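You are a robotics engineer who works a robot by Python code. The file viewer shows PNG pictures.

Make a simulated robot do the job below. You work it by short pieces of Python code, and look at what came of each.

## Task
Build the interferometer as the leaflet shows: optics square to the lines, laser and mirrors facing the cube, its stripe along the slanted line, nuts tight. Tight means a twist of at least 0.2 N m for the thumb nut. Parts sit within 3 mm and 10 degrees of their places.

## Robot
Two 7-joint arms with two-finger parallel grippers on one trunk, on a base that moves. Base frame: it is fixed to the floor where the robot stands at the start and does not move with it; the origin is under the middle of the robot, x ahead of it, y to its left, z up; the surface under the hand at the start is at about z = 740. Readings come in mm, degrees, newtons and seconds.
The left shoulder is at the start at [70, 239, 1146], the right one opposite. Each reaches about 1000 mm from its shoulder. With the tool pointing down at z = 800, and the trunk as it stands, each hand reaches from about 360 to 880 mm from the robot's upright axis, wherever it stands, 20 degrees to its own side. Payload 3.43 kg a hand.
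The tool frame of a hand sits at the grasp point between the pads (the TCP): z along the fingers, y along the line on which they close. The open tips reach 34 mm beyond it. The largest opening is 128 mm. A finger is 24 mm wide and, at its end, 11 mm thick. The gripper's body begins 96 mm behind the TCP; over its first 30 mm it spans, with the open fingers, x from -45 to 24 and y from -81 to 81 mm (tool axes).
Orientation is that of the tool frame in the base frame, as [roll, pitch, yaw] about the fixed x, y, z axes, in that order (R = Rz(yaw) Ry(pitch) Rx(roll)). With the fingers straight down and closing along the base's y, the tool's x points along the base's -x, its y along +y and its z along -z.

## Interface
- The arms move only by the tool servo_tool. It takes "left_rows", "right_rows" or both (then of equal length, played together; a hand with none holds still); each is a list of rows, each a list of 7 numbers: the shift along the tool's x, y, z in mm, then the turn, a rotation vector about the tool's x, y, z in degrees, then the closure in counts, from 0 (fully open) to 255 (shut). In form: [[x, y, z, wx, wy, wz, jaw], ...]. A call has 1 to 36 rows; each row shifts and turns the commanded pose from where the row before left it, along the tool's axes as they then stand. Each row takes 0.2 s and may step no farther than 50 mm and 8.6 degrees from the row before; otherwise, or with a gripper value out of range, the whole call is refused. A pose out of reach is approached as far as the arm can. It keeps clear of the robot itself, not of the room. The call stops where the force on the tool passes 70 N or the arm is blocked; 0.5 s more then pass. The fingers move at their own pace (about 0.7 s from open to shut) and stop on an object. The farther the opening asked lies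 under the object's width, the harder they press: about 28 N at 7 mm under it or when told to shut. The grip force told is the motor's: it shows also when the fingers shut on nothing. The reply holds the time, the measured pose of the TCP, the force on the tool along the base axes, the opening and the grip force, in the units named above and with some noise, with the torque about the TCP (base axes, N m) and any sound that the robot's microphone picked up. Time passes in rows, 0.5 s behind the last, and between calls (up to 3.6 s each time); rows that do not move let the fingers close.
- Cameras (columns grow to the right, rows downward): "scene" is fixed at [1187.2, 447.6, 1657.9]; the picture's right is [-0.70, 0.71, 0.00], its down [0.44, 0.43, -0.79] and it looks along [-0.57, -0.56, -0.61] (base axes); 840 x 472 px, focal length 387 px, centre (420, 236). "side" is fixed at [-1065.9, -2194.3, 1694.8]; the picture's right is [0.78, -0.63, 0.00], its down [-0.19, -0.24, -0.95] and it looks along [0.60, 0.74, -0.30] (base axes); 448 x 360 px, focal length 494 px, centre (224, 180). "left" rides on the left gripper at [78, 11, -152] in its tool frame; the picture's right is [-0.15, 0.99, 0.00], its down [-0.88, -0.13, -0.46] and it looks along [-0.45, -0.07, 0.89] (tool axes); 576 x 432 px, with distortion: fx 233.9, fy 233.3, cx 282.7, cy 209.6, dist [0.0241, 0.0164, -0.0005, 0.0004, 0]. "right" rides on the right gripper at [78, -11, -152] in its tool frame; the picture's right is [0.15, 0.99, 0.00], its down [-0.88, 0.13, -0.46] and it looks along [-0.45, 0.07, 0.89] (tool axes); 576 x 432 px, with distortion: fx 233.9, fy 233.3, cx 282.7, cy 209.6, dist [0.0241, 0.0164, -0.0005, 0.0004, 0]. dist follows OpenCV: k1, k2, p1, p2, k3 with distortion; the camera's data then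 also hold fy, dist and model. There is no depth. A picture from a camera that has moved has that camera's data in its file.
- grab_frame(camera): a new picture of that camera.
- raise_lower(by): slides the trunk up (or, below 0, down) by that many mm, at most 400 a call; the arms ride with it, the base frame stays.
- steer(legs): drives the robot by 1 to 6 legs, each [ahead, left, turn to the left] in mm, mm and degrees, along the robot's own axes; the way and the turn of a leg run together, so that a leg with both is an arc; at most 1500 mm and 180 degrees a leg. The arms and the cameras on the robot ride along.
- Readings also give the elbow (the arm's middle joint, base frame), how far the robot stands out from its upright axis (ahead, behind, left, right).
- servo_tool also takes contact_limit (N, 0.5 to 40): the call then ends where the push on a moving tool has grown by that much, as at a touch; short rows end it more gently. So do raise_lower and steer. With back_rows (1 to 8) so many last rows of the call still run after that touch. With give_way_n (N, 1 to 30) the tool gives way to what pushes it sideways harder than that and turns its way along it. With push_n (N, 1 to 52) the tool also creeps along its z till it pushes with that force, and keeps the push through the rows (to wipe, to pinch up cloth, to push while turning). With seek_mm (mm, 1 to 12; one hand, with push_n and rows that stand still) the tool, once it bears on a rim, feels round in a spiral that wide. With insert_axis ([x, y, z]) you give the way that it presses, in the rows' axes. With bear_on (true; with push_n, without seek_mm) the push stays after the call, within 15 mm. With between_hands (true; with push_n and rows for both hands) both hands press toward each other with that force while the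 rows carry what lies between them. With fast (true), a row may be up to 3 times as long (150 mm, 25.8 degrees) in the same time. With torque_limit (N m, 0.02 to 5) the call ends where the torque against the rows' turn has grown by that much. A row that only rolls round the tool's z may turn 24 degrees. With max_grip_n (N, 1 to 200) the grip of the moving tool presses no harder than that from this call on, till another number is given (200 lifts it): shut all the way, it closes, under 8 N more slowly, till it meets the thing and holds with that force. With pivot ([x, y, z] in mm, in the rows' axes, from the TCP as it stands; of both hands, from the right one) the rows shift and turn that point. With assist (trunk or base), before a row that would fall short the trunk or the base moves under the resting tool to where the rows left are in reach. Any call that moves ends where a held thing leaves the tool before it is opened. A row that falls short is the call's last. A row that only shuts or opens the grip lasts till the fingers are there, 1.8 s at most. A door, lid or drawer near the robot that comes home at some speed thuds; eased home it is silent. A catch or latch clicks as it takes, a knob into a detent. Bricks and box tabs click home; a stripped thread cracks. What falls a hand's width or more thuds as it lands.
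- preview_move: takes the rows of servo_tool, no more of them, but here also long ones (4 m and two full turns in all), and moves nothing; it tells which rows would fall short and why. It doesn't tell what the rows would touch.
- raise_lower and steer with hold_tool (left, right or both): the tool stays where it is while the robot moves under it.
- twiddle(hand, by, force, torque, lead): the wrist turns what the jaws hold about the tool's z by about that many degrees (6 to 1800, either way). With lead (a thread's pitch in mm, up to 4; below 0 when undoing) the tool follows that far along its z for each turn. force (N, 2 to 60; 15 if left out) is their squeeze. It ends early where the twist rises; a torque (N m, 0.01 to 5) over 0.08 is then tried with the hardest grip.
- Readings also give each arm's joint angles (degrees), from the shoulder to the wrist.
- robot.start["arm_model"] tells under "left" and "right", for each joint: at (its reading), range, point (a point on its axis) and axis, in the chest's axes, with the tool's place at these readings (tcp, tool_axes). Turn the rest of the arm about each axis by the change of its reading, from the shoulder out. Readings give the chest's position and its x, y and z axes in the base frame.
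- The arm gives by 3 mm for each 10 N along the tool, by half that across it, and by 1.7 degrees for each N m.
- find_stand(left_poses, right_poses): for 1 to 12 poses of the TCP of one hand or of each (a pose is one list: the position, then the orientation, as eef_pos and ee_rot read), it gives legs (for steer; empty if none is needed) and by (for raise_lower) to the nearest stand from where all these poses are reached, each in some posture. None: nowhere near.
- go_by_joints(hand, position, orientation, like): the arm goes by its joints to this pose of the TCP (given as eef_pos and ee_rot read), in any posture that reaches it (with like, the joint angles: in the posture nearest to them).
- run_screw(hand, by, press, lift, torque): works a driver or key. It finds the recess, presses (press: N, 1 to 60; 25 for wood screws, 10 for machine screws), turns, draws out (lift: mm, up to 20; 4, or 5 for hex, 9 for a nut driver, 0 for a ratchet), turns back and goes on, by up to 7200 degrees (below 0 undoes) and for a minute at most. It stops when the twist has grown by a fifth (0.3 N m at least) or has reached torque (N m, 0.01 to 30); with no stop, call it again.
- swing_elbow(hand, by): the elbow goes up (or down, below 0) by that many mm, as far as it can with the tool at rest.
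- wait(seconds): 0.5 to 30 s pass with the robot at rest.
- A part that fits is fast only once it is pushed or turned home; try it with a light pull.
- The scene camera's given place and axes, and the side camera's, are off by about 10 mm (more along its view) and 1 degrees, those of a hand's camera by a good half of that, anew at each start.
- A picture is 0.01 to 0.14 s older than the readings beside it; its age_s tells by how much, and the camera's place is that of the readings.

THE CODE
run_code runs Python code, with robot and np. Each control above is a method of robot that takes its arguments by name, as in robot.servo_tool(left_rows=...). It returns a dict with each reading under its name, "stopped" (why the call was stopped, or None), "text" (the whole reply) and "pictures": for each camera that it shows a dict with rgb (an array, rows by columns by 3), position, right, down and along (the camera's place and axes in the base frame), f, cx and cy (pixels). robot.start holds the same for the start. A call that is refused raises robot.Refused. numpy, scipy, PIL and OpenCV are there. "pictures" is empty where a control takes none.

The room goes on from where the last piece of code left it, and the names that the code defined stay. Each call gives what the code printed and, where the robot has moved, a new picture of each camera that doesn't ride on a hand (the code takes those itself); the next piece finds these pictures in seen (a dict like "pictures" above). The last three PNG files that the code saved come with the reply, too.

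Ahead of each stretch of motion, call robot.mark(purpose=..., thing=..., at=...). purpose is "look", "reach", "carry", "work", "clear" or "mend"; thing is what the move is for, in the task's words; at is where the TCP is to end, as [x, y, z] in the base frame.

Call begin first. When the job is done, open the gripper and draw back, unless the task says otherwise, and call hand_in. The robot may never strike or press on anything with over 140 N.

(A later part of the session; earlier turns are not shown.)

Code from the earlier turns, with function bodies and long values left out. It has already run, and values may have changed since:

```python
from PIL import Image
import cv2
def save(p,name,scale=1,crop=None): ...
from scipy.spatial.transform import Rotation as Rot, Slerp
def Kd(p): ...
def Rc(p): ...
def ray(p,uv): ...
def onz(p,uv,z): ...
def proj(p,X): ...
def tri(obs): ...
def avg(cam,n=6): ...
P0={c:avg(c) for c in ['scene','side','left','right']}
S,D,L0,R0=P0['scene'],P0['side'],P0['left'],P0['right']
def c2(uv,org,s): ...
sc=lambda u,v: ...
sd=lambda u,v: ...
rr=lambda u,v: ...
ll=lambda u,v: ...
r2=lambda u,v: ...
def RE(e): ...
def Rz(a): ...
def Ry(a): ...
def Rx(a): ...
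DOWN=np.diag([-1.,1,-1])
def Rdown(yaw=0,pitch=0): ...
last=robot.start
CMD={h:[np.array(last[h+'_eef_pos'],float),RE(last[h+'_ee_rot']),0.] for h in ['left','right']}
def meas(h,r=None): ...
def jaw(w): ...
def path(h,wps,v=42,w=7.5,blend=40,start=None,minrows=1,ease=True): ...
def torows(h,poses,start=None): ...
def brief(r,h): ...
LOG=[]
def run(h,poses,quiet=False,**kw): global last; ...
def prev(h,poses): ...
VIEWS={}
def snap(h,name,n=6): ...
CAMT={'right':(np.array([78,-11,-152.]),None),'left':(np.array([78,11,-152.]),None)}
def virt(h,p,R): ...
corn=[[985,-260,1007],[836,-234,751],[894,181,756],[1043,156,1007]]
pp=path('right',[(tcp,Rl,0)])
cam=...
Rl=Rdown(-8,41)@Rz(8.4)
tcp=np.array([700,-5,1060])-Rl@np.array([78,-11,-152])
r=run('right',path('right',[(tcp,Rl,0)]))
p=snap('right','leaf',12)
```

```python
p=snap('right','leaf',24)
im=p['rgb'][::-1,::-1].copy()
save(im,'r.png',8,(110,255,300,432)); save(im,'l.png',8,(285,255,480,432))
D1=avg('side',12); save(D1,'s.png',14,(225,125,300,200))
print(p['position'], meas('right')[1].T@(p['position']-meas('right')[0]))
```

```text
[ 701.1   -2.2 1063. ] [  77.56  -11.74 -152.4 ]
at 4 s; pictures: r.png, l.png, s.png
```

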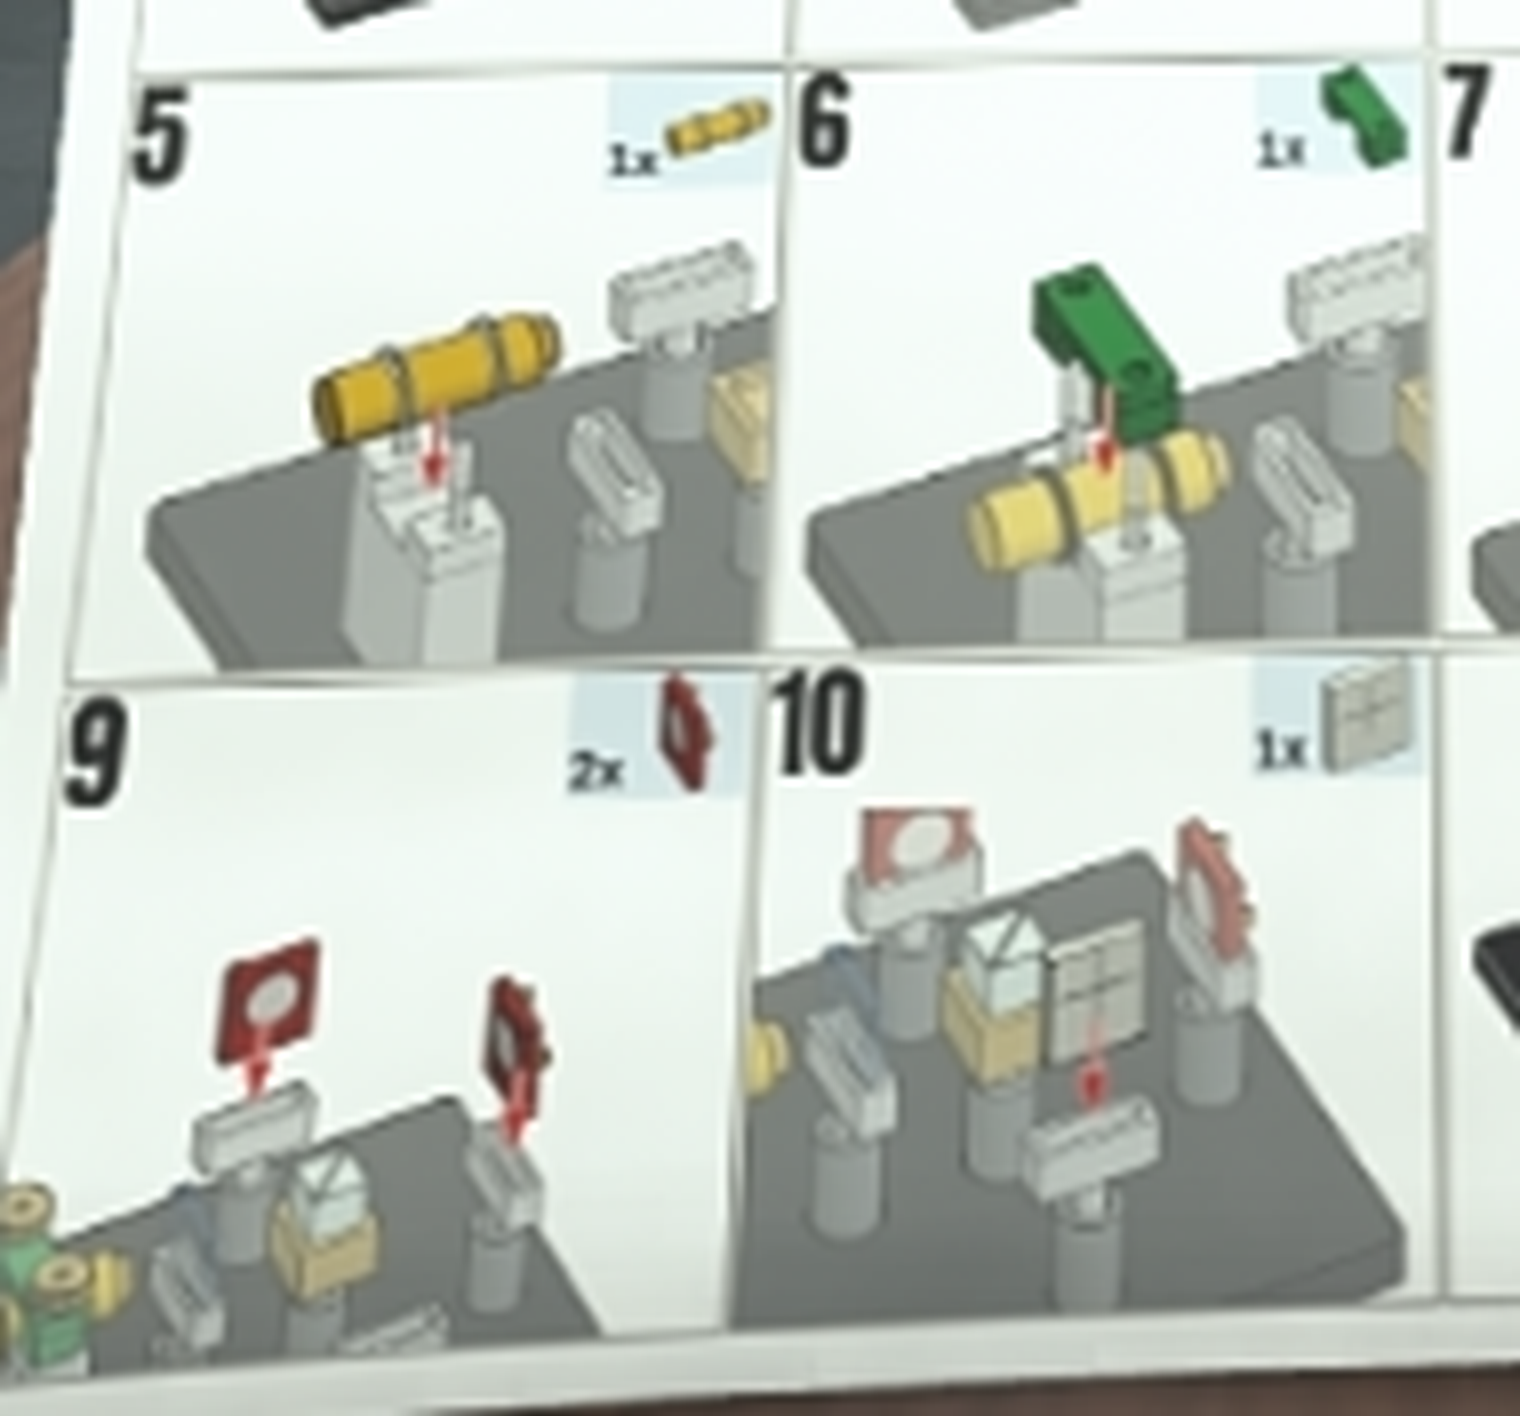

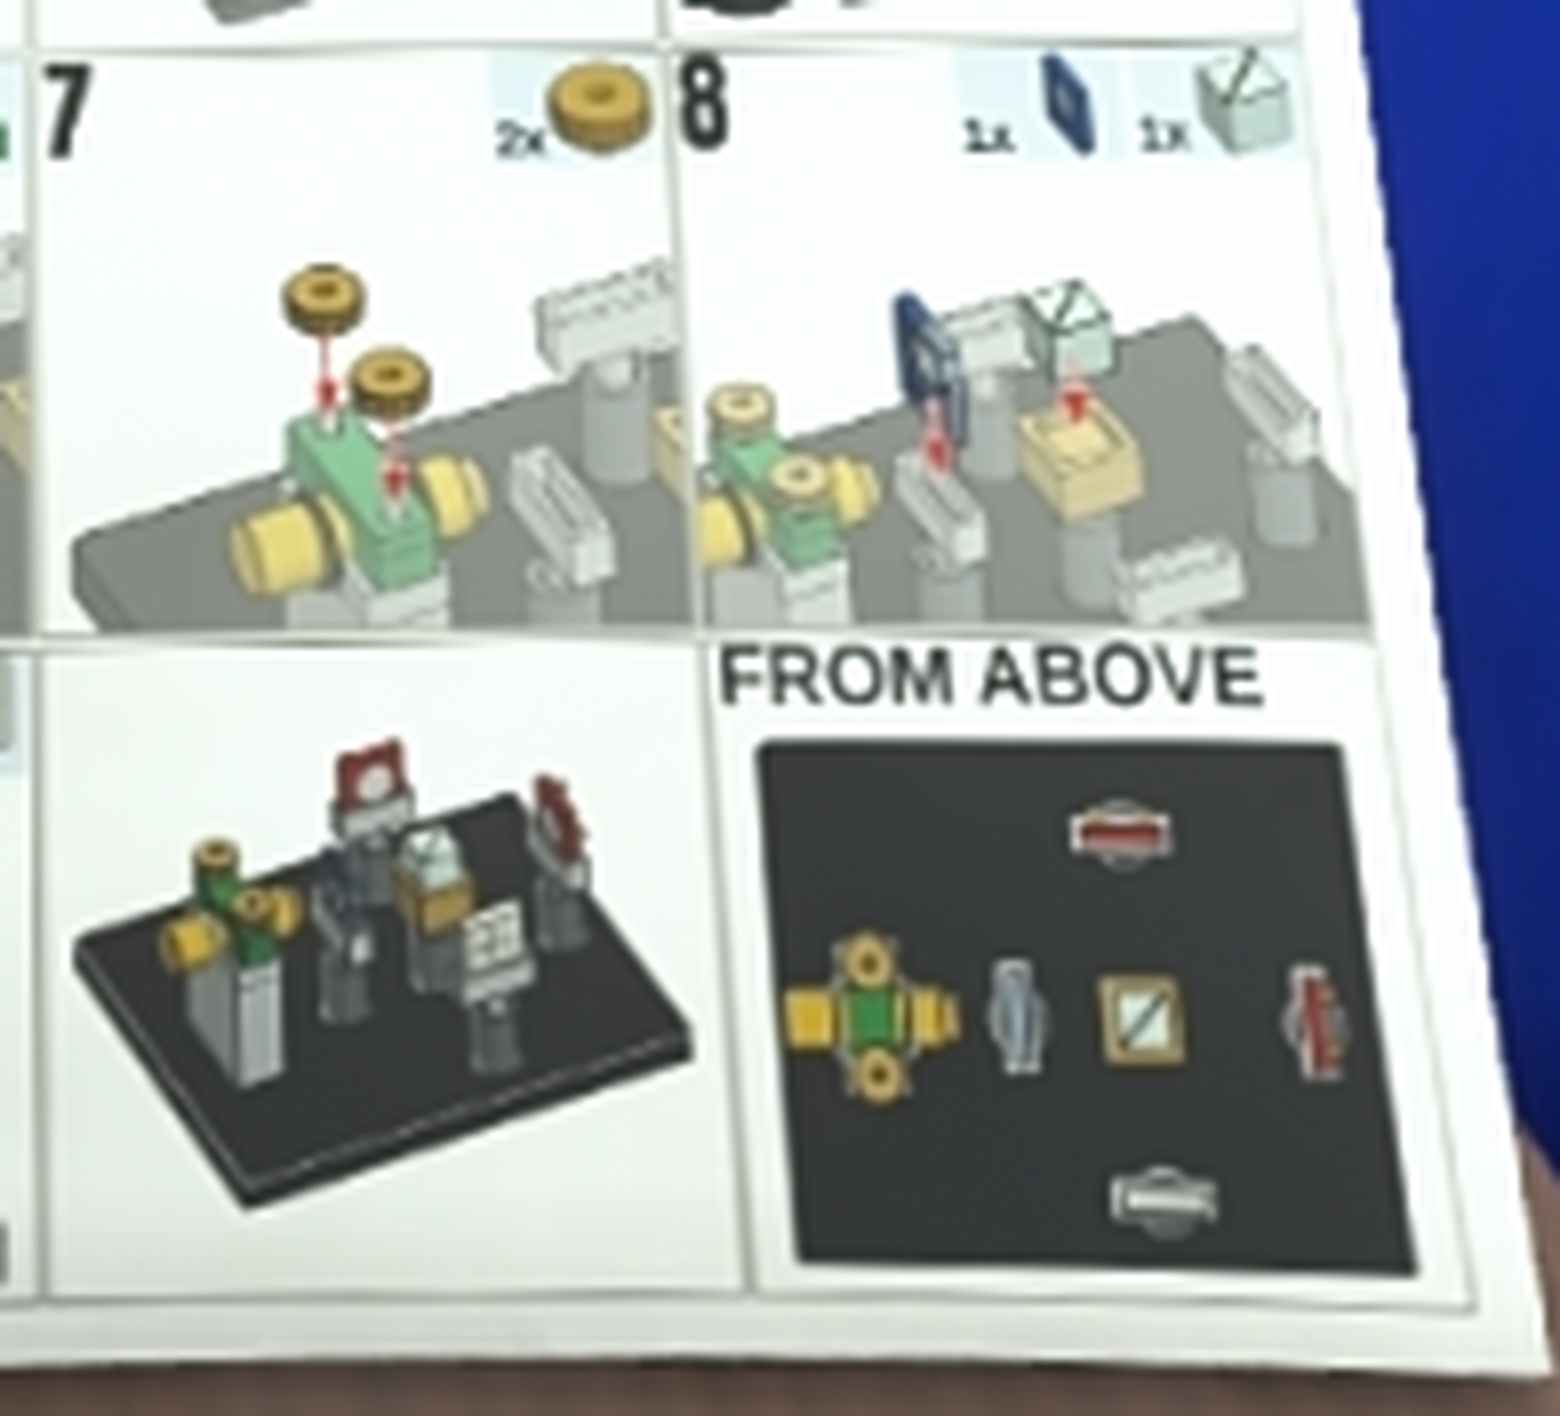

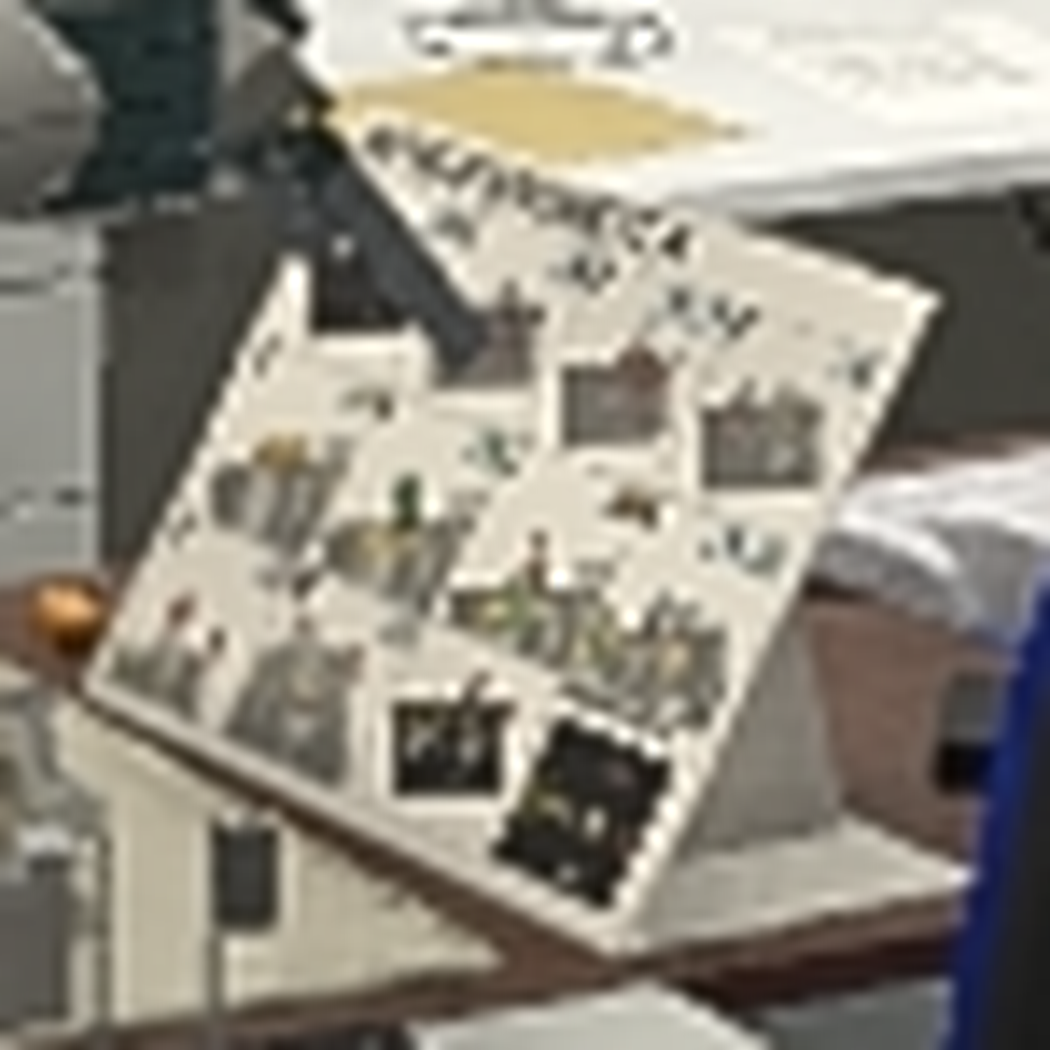

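```python
G={}
for n,obs in dict(postA=[(S,sc(643,447)),(L0,ll(412,640)),(R0,r2(686,492))],postB=[(S,sc(689,556))],postC=[(S,sc(996,687)),(L0,ll(1066,533)),(R0,r2(951,511))],postD=[(S,sc(920,741)),(L0,ll(1062,655)),(R0,r2(912,553))],
   plat=[(S,sc(802,637)),(L0,ll(859,677))],cube=[(S,sc(1186,708)),(L0,ll(1235,245))],mirA=[(S,sc(985,577)),(L0,ll(888,350))],mirB=[(S,sc(1140,630)),(L0,ll(1109,238))],lens=[(S,sc(1041,540)),(L0,ll(880,220))],screen=[(S,sc(1074,677)),(L0,ll(1103,380))],
   bl1=[(S,sc(694,320)),(L0,ll(84,430)),(R0,r2(663,394))],bl2=[(S,sc(637,336)),(L0,ll(111,538)),(R0,r2(634,431))],clh=[(S,sc(890,667)),(L0,ll(918,507))]).items():
    if len(obs)>1: G[n],e=tri(obs)
    else: G[n]=onz(*obs[0],G['postA'][2]);e=None
    print(n,G[n],e)
for n,uv in dict(hS=rr(481,368),hC=rr(438,602),hL=rr(615,664),hM2=rr(178,512),hM1=rr(396,820)).items(): G[n]=onz(R0,uv,765); print(n,G[n])
def eul(R): return [float(x) for x in Rot.from_matrix(R).as_euler('xyz',degrees=True)]
def pose6(p,R): return [float(x) for x in p]+eul(R)
poses=[pose6([*G['postD'][:2],820],Rdown(-8)),pose6([*G['postD'][:2],930],Rdown(-8)),pose6([769,96,800],Rdown(-8)),pose6([688,275,778],Rdown(-8)),pose6([688,275,900],Rdown(-8)),pose6([*G['cube'][:2],790],Rdown(30)),
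 pose6([485,8,800],Rdown(-8)),pose6([*G['hS'][:2],920],Rdown(-8)),pose6([*G['hM2'][:2],900],Rdown(-100)),pose6([540,-280,990],Rdown(-100)),pose6([540,-280,990],Rdown(-10))]
print(robot.find_stand(right_poses=poses)['text'])
```

```text
postA [660.16 -74.87 814.72] [array([-1.5,  0.4]), array([-1.5,  1.3]), array([ 2.3, -1.8])]
postB [702.26  15.33 814.72] None
postC [646.23 214.76 813.91] [array([-1.8,  0.8]), array([-0.8, -0.7]), array([ 3. , -0.1])]
postD [708.2  202.27 814.01] [array([-2.1,  0.5]), array([-0.4, -0.4]), array([ 2.8, -0.3])]
plat [702.21 113.01 821.68] [array([0.3, 0.4]), array([-0.7,  0.2])]
cube [547.82 300.24 779.4 ] [array([-0.5, -0.2]), array([ 0.7, -0.3])]
mirA [565.05 158.74 796.04] [array([-0.1, -0.1]), array([ 0.2, -0. ])]
mirB [533.11 253.75 800.81] [array([-0.7, -0.4]), array([ 1.2, -0.4])]
lens [515.23 169.95 799.34] [array([-0., -0.]), array([-0.,  0.])]
screen [589.57 241.57 796.31] [array([-0.5, -0.3]), array([ 0.8, -0.3])]
bl1 [ 547.68 -129.72  823.84] [array([-1.3,  0.7]), array([-2.5,  1.2]), array([ 2.4, -2. ])]
bl2 [ 590.67 -148.71  824.38] [array([-1.3,  0.5]), array([-2.4,  1.2]), array([ 2.2, -1.8])]
clh [648.71 145.06 769.77] [array([-0.4, -0.5]), array([ 0.8, -0.2])]
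hS [ 444.38 -395.02  765.  ]
hC [ 518.   -410.32  765.  ]
hL [ 530.08 -352.61  765.  ]
hM2 [ 501.85 -489.96  765.  ]
hM1 [ 597.83 -427.23  765.  ]
legs: [[150.0, 150.0, 0.0]]
by: 100.0
at 4 s; pictures: scene, side
```

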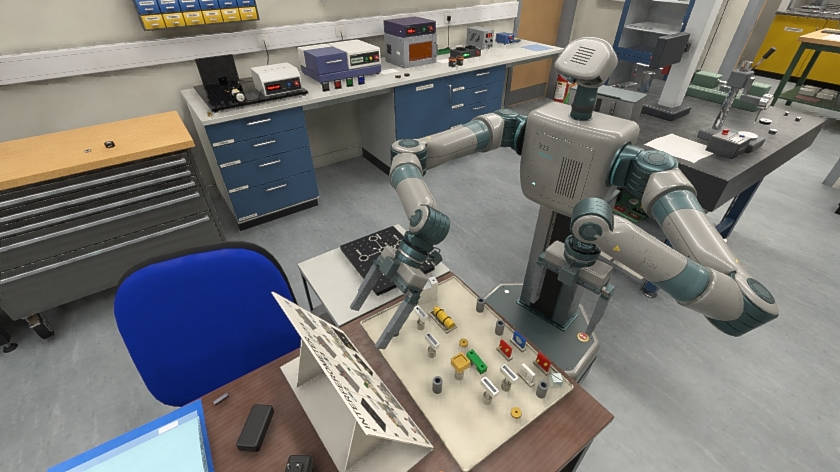

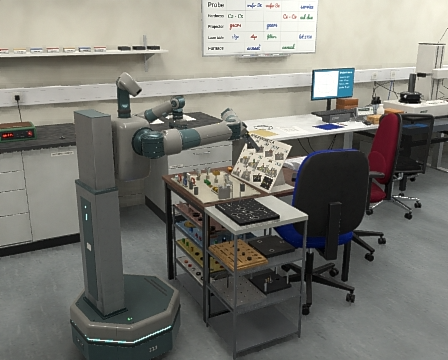

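```python
from scipy.optimize import least_squares
AM=robot.start['arm_model']
def fk(h,q,full=False):
    m=AM[h]; R=np.eye(3); t=np.zeros(3); pts=[]
    for i in range(7):
        a=np.array(m['axis'][i]);a=a/np.linalg.norm(a); c=np.array(m['point'][i])
        pts.append(R@c+t)
        Ri=cv2.Rodrigues(a*np.radians(q[i]-m['at'][i]))[0]
        t=t+R@(c-Ri@c); R=R@Ri
    out=(R@np.array(m['tcp'])+t,R@np.array(m['tool_axes']).T)
    return out+(pts,) if full else out
C=np.array(last['chest axes']).T
p,R=fk('right',last['right_joint angles']); print(C@p+last['chest position'],eul(C@R))
def ik(h,p,R,chest,yaw,q0):
    pc=Rz(-yaw)@(np.array(p)-chest); Rc_=Rz(-yaw)@R; rg=np.array(AM[h]['range']); mid=rg.mean(1); hw=(rg[:,1]-rg[:,0])/2
    def f(q):
        a,B=fk(h,q); return np.r_[a-pc,5*np.degrees(cv2.Rodrigues(B.T@Rc_)[0][:,0]),3*((q-mid)/hw)**4]
    s=least_squares(f,np.clip(q0,rg[:,0]+1,rg[:,1]-1),bounds=(rg[:,0],rg[:,1]),max_nfev=60)
    return s.x,np.linalg.norm(s.fun[:6]),Rz(yaw)@fk(h,s.x,True)[2][3]+chest
q0=np.array([80,30,-65,100,-90,95,-100.])
for st in [(50,150,0,60),(60,100,10,60),(80,150,0,100)]:
    print(st)
    for ps in poses:
        q,e,el=ik('right',ps[:3],RE(ps[3:]),np.array([st[0]+5,st[1],1145+st[3]]),st[2],q0)
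        print('  ',np.round(ps[:3]),q.round(),round(e,1),el.round())
print(tri([(R0,r2(640,132)),(S,sc(957,340))]),tri([(R0,r2(775,143)),(L0,r2(318,84))]),tri([(S,sc(1275,693)),(L0,r2(458,66))]))
```

```text
[ 855.51  -25.33 1004.38] [172.73907989562923, 40.91911691783866, 160.7228064930604]
(50, 150, 0, 60)
   [708. 202. 820.] [  80.    3.  -99.   68.  -95.   78. -106.] 0.0 [ 544.  -83. 1131.]
   [708. 202. 930.] [  92.    5. -101.   73.  -85.   81. -105.] 0.0 [ 550.  -92. 1218.]
   [769.  96. 800.] [  79.   11.  -98.   60.  -95.   76. -121.] 0.0 [ 539. -137. 1119.]
   [688. 275. 778.] [  75.   -6.  -97.   58. -100.   77. -106.] 0.0 [ 528.  -12. 1093.]
   [688. 275. 900.] [  88.   -4.  -99.   66.  -88.   81. -102.] 0.0 [ 545.  -27. 1187.]
   [548. 300. 790.] [  76.   -4. -102.   86. -103.   78. -117.] 0.0 [ 533.  -29. 1101.]
   [485.   8. 800.] [  75.   37. -103.  126. -112.   80.  -80.] 0.0 [ 469. -322. 1109.]
   [ 444. -395.  920.] [  -2.  102.  -18.  120.  -89.   67. -144.] 0.0 [ 154. -510. 1286.]
   [ 502. -490.  900.] [ 62.  87. -72.  98. -92.  81. -70.] 0.0 [ 169. -516. 1192.]
   [ 540. -280.  990.] [100.  73. -99. 117. -87.  89. -36.] 0.0 [ 275. -490. 1229.]
   [ 540. -280.  990.] [ 100.   73.  -99.  117.  -87.   89. -126.] 0.0 [ 275. -490. 1228.]
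(60, 100, 10, 60)
   [708. 202. 820.] [  81.   12. -100.   76.  -96.   77.  -97.] 0.0 [ 595. -106. 1136.]
   [708. 202. 930.] [  93.   13. -102.   80.  -85.   80.  -95.] 0.0 [ 600. -113. 1223.]
   [769.  96. 800.] [  79.   21.  -98.   72.  -96.   76. -110.] 0.0 [ 589. -177. 1123.]
   [688. 275. 778.] [ 76.   2. -98.  65. -99.  76. -96.] 0.0 [ 577.  -33. 1098.]
   [688. 275. 900.] [  89.    4. -100.   73.  -88.   80.  -93.] 0.0 [ 593.  -44. 1194.]
   [548. 300. 790.] [  77.    1. -102.   89. -102.   77. -109.] 0.0 [ 578.  -27. 1106.]
   [485.   8. 800.] [  74.   41. -103.  132. -115.   81.  -67.] 0.0 [ 540. -319. 1102.]
   [ 444. -395.  920.] [  29.  112.  -57.  131.  -91.   58. -137.] 0.0 [ 192. -534. 1333.]
   [ 502. -490.  900.] [ 44. 105. -68. 110. -87.  66. -63.] 0.0 [ 198. -548. 1272.]
   [ 540. -280.  990.] [ 91.  85. -88. 128. -88.  93. -27.] 0.0 [ 313. -530. 1209.]
   [ 540. -280.  990.] [  91.   85.  -88.  128.  -88.   93. -117.] 0.0 [ 313. -530. 1209.]
(80, 150, 0, 100)
   [708. 202. 820.] [  77.    5. -100.   73. -100.   76. -102.] 0.0 [ 567.  -93. 1142.]
   [708. 202. 930.] [  89.    6. -101.   79.  -89.   79.  -99.] 0.0 [ 580. -104. 1230.]
   [769.  96. 800.] [  75.   13.  -98.   66.  -99.   74. -116.] 0.0 [ 560. -152. 1133.]
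   [688. 275. 778.] [  71.   -5.  -98.   63. -104.   76. -101.] 0.0 [ 550.  -20. 1104.]
   [688. 275. 900.] [ 84.  -3. -99.  72. -93.  80. -96.] 0.0 [ 574.  -37. 1199.]
   [548. 300. 790.] [  71.   -4. -103.   88. -108.   78. -114.] 0.0 [ 552.  -29. 1105.]
   [485.   8. 800.] [  69.   37. -104.  127. -120.   80.  -77.] 0.0 [ 485. -322. 1109.]
   [ 444. -395.  920.] [  -4.  106.  -26.  122.  -92.   56. -142.] 0.0 [ 187. -506. 1345.]
   [ 502. -490.  900.] [ 23.  90. -41. 101. -93.  73. -69.] 0.0 [ 181. -518. 1238.]
   [ 540. -280.  990.] [ 91.  76. -94. 122. -92.  87. -34.] 0.0 [ 282. -498. 1245.]
   [ 540. -280.  990.] [  91.   76.  -95.  122.  -92.   87. -124.] 0.0 [ 283. -498. 1245.]
(array([ 288.04, -120.67,  626.18]), [array([ 30.8, -19.7]), array([-19. ,   0.3])]) (array([318.41,  14.12, 505.46]), [array([-2.2,  4.8]), array([-2. , -6.5])]) (array([361.6 , 252.62, 620.08]), [array([-17.5, -15.1]), array([35.6, -2.6])])
at 4 s; pictures: none, as the robot has not moved
```

```python
print(onz(R0,r2(700,140),280),onz(L0,r2(975,370),900),onz(L0,r2(915,480),0))
def sync(r):
    global last
    last=r; LOG.append({k:v for k,v in r.items() if k!='pictures'})
robot.mark(purpose='reach',thing='post holder',at=[726,-114,950])
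r=robot.raise_lower(by=80); sync(r)
for h in CMD: CMD[h][0]=CMD[h][0]+[0,0,80]
brief(r,'right');brief(r,'left')
p=snap('right','leaf2',10)
save(p['rgb'][::-1,::-1].copy(),'l.png',4,(90,190,480,432))
for h in CMD: CMD[h][0]=meas(h)[0]
pr=path('right',[([666,-244,950],Rdown(-10),jaw(60))])
pl=path('left',[([440,490,1040],Rdown(25),0)],minrows=len(pr))
print(len(pr),len(pl))
rr_,rl_=torows('right',pr),torows('left',pl)
print(robot.preview_move(left_rows=rl_,right_rows=rr_)['text'])
```

```text
[294.94 -30.25 280.  ] [586.27 480.71 900.  ] [1382.52 1156.24    0.  ]
t=5.7 right pos [ 858.1  -26.  1078.5] rot [172.9, 40.5, 160.8] F [0.0, 0.4, 0.3] T [0.0, 0.02, -0.02] w 128.1 g 0.0 | cmd-meas [-0.55 -1.66 -1.54] stop: None
t=5.7 left pos [ 535.7  260.5 1074.9] rot [-180.0, -0.2, 180.0] F [-0.8, -0.4, -0.3] T [-0.01, 0.01, -0.01] w 128.0 g 0.1 | cmd-meas [-0.4 -0.3  2.2] stop: None
10 10
every row is in reach
at 6 s; pictures: scene, side, l.png
```

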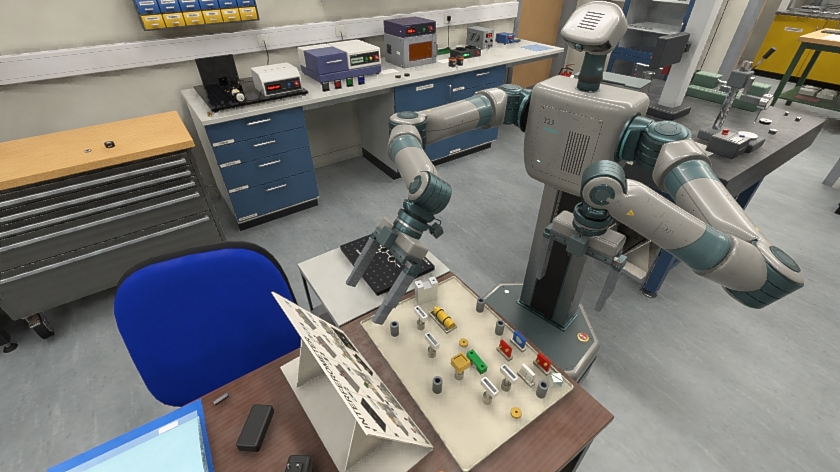

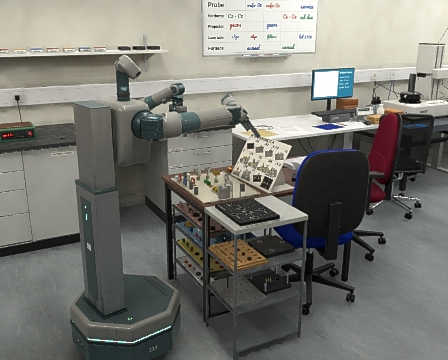

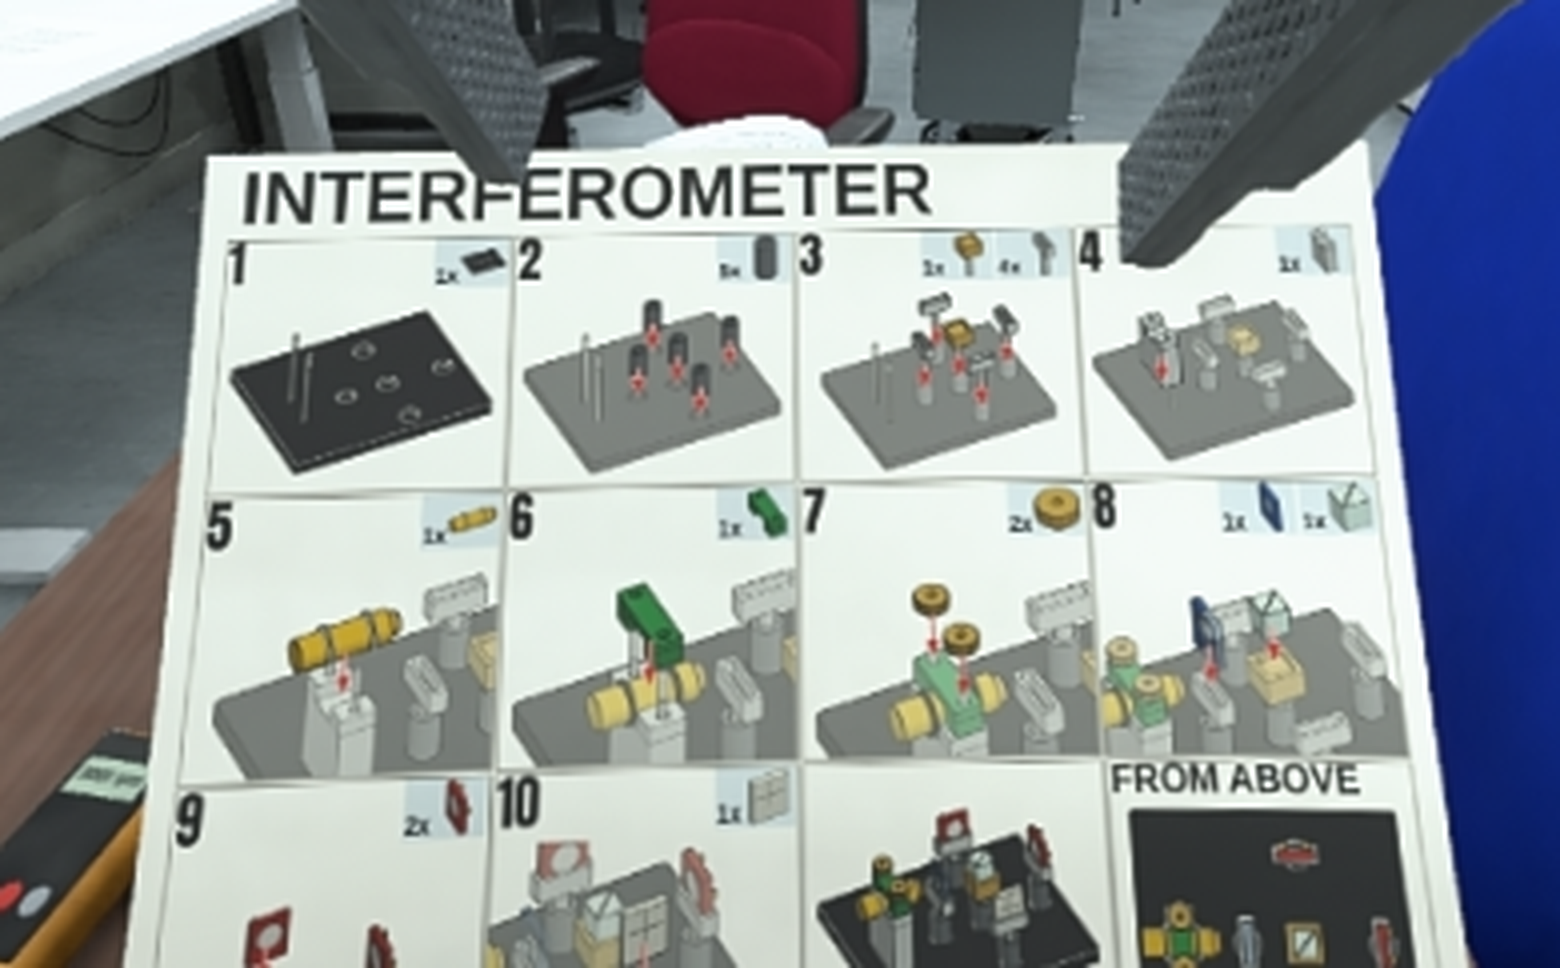

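```python
r=robot.servo_tool(left_rows=rl_,right_rows=rr_); sync(r)
CMD['right']=list(pr[-1]);CMD['left']=list(pl[-1]); brief(r,'right');brief(r,'left')
pa=snap('right','pre',6)
r=robot.steer(legs=[[60,130,0]]); sync(r); print(r['text'])
for h in CMD: CMD[h][0],CMD[h][1]=meas(h)
pb=snap('right','t4a',6)
save(pa,'l.png',2);save(pb,'r.png',2)
```

```text
t=9.0 right pos [ 667.3 -245.8  954.4] rot [-179.9, 0.0, 169.8] F [0.1, -0.6, 0.2] T [-0.02, 0.02, -0.01] w 59.8 g 0.0 | cmd-meas [-1.3  1.8 -4.4] stop: None
    ["left joints allow a turn about the tool's z of: [230.0, -110.0]", "right joints allow a turn about the tool's z of: [290.0, -50.0]"]
t=9.0 left pos [ 439.5  489.1 1042.9] rot [-179.7, -0.1, -154.9] F [-0.4, -1.2, -0.9] T [-0.04, -0.01, 0.03] w 128.0 g 0.1 | cmd-meas [ 0.5  0.9 -2.9] stop: None
    ["left joints allow a turn about the tool's z of: [230.0, -110.0]", "right joints allow a turn about the tool's z of: [290.0, -50.0]"]
time_s: 11.1
left_eef_pos: [498.9, 620.0, 1043.7]
left_ee_rot: [-179.9, 0.2, -155.0]
left_ft_force: [-0.2, -0.3, -0.6]
left_torque: [0.01, 0.02, 0.0]
left_grip_width: 128.0
left_grasp_force: 0.0
left_joint angles: [78.1, 83.2, -67.8, 120.1, 93.8, -99.5, 62.0]
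left_elbow: [213.3, 794.2, 1222.1]
right_eef_pos: [727.2, -114.8, 955.1]
right_ee_rot: [-179.9, 0.0, 169.8]
right_ft_force: [0.4, 0.2, 0.3]
right_torque: [0.0, 0.04, 0.03]
right_grip_width: 59.8
right_grasp_force: 0.1
right_joint angles: [84.0, 38.9, -85.7, 88.9, -94.8, 90.3, -119.9]
right_elbow: [483.0, -353.9, 1194.4]
trunk travel left (down, up): [-708.0, 232.0]
robot x, y, heading: [64.3, 130.1, 0.4]
stands out: [723.0, 299.0, 737.0, 559.0]
chest position: [63.7, 130.4, 1227.3]
chest axes: [[1.0, -0.0003, -0.0033], [0.0003, 1.0, -0.0005], [0.0033, 0.0005, 1.0]]
at 11 s; pictures: scene, side, l.png, r.png
```

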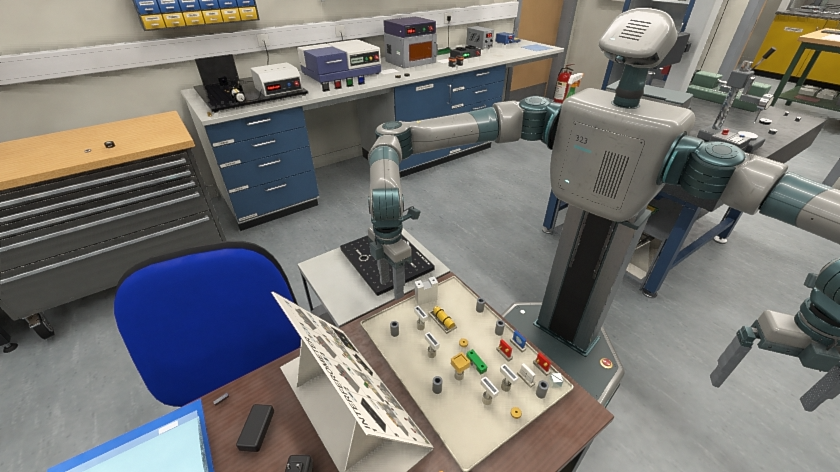

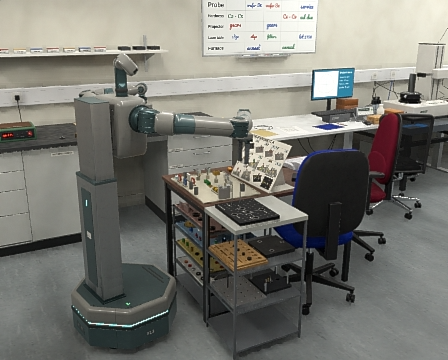

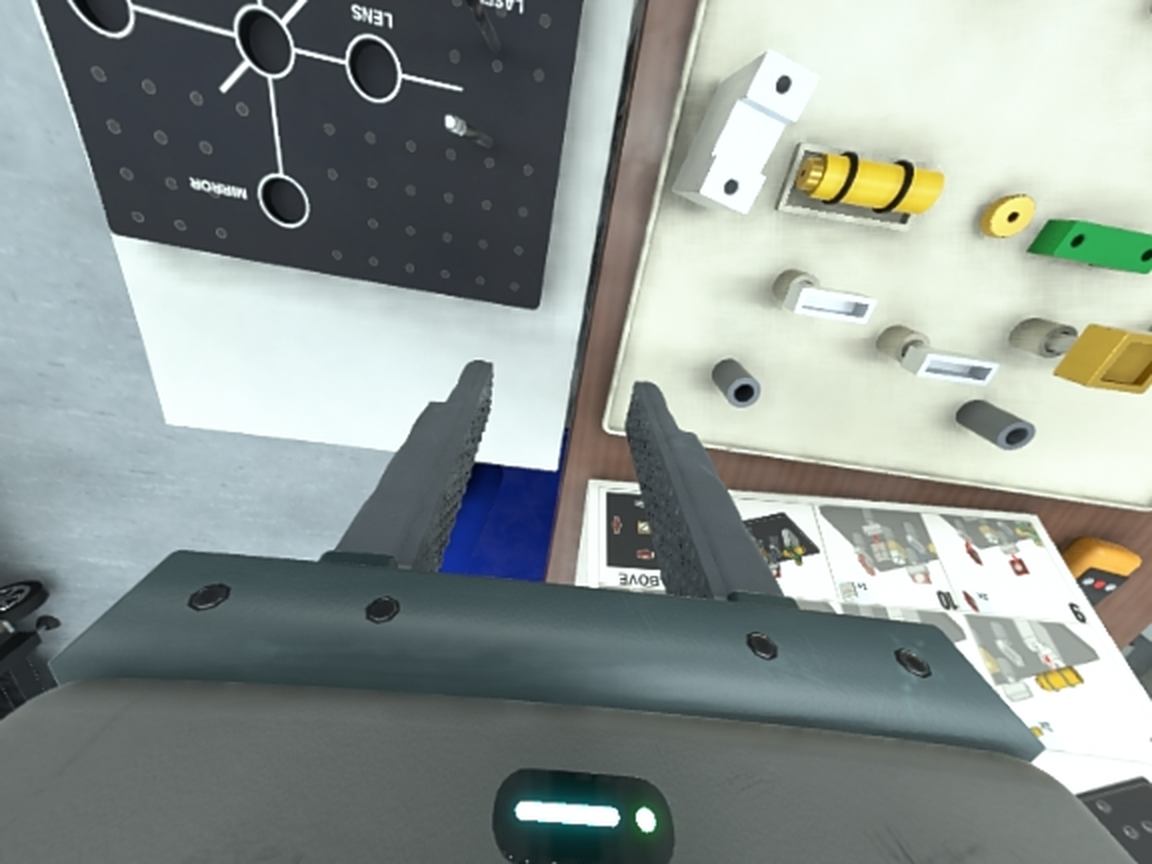

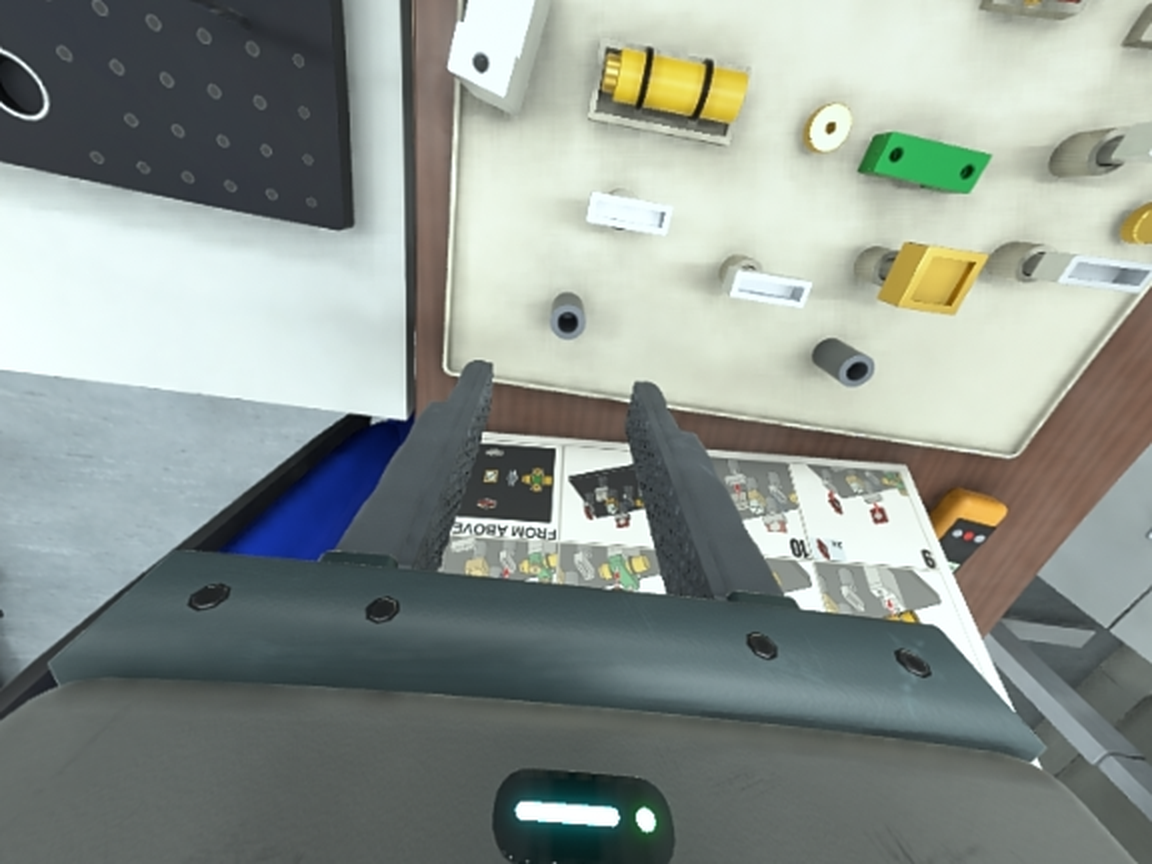

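```python
def ortho(p,org,yaw,xr,yr,res=0.25,z=None,interp=cv2.INTER_CUBIC):
    """top view: picture up = +x local, picture left = +y local"""
    xs=np.arange(xr[1],xr[0]-1e-9,-res); ys=np.arange(yr[1],yr[0]-1e-9,-res)
    X,Y=np.meshgrid(xs,ys,indexing='ij')
    W=np.stack([X,Y,0*X],-1).reshape(-1,3)@Rz(yaw).T+np.array(org,float)
    uv=fproj(p,W).reshape(X.shape+(2,)).astype(np.float32)
    return cv2.remap(p['rgb'],uv[...,0],uv[...,1],interp)
def fproj(p,X):
    Xc=(np.atleast_2d(X)-p['position'])@Rc(p).T
    x=Xc[:,0]/Xc[:,2];y=Xc[:,1]/Xc[:,2]
    k1,k2,p1,p2,k3=p.get('dist',np.zeros(5)); r2_=x*x+y*y; s=1+k1*r2_+k2*r2_**2
    return np.stack([p['f']*(x*s+2*p1*x*y+p2*(r2_+2*x*x))+p['cx'],p.get('fy',p['f'])*(y*s+p1*(r2_+2*y*y)+2*p2*x*y)+p['cy']],-1)
ims=[ortho(VIEWS[n],G['hC'],-11.7,(-125,125),(-130,190),0.4) for n in ['R0','pre','t4a']]+[ortho(S,G['hC'],-11.7,(-125,125),(-130,190),0.4)]
save(np.vstack([np.hstack(ims[:2]),np.hstack(ims[2:])]),'r.png')
save(np.vstack([np.array(Image.fromarray(VIEWS[n]['rgb']).crop((180,165,400,245)).resize((1540,560),Image.BICUBIC)) for n in ['leaf2','pre']]),'l.png')
```

```text
at 11 s; pictures: r.png, l.png
```

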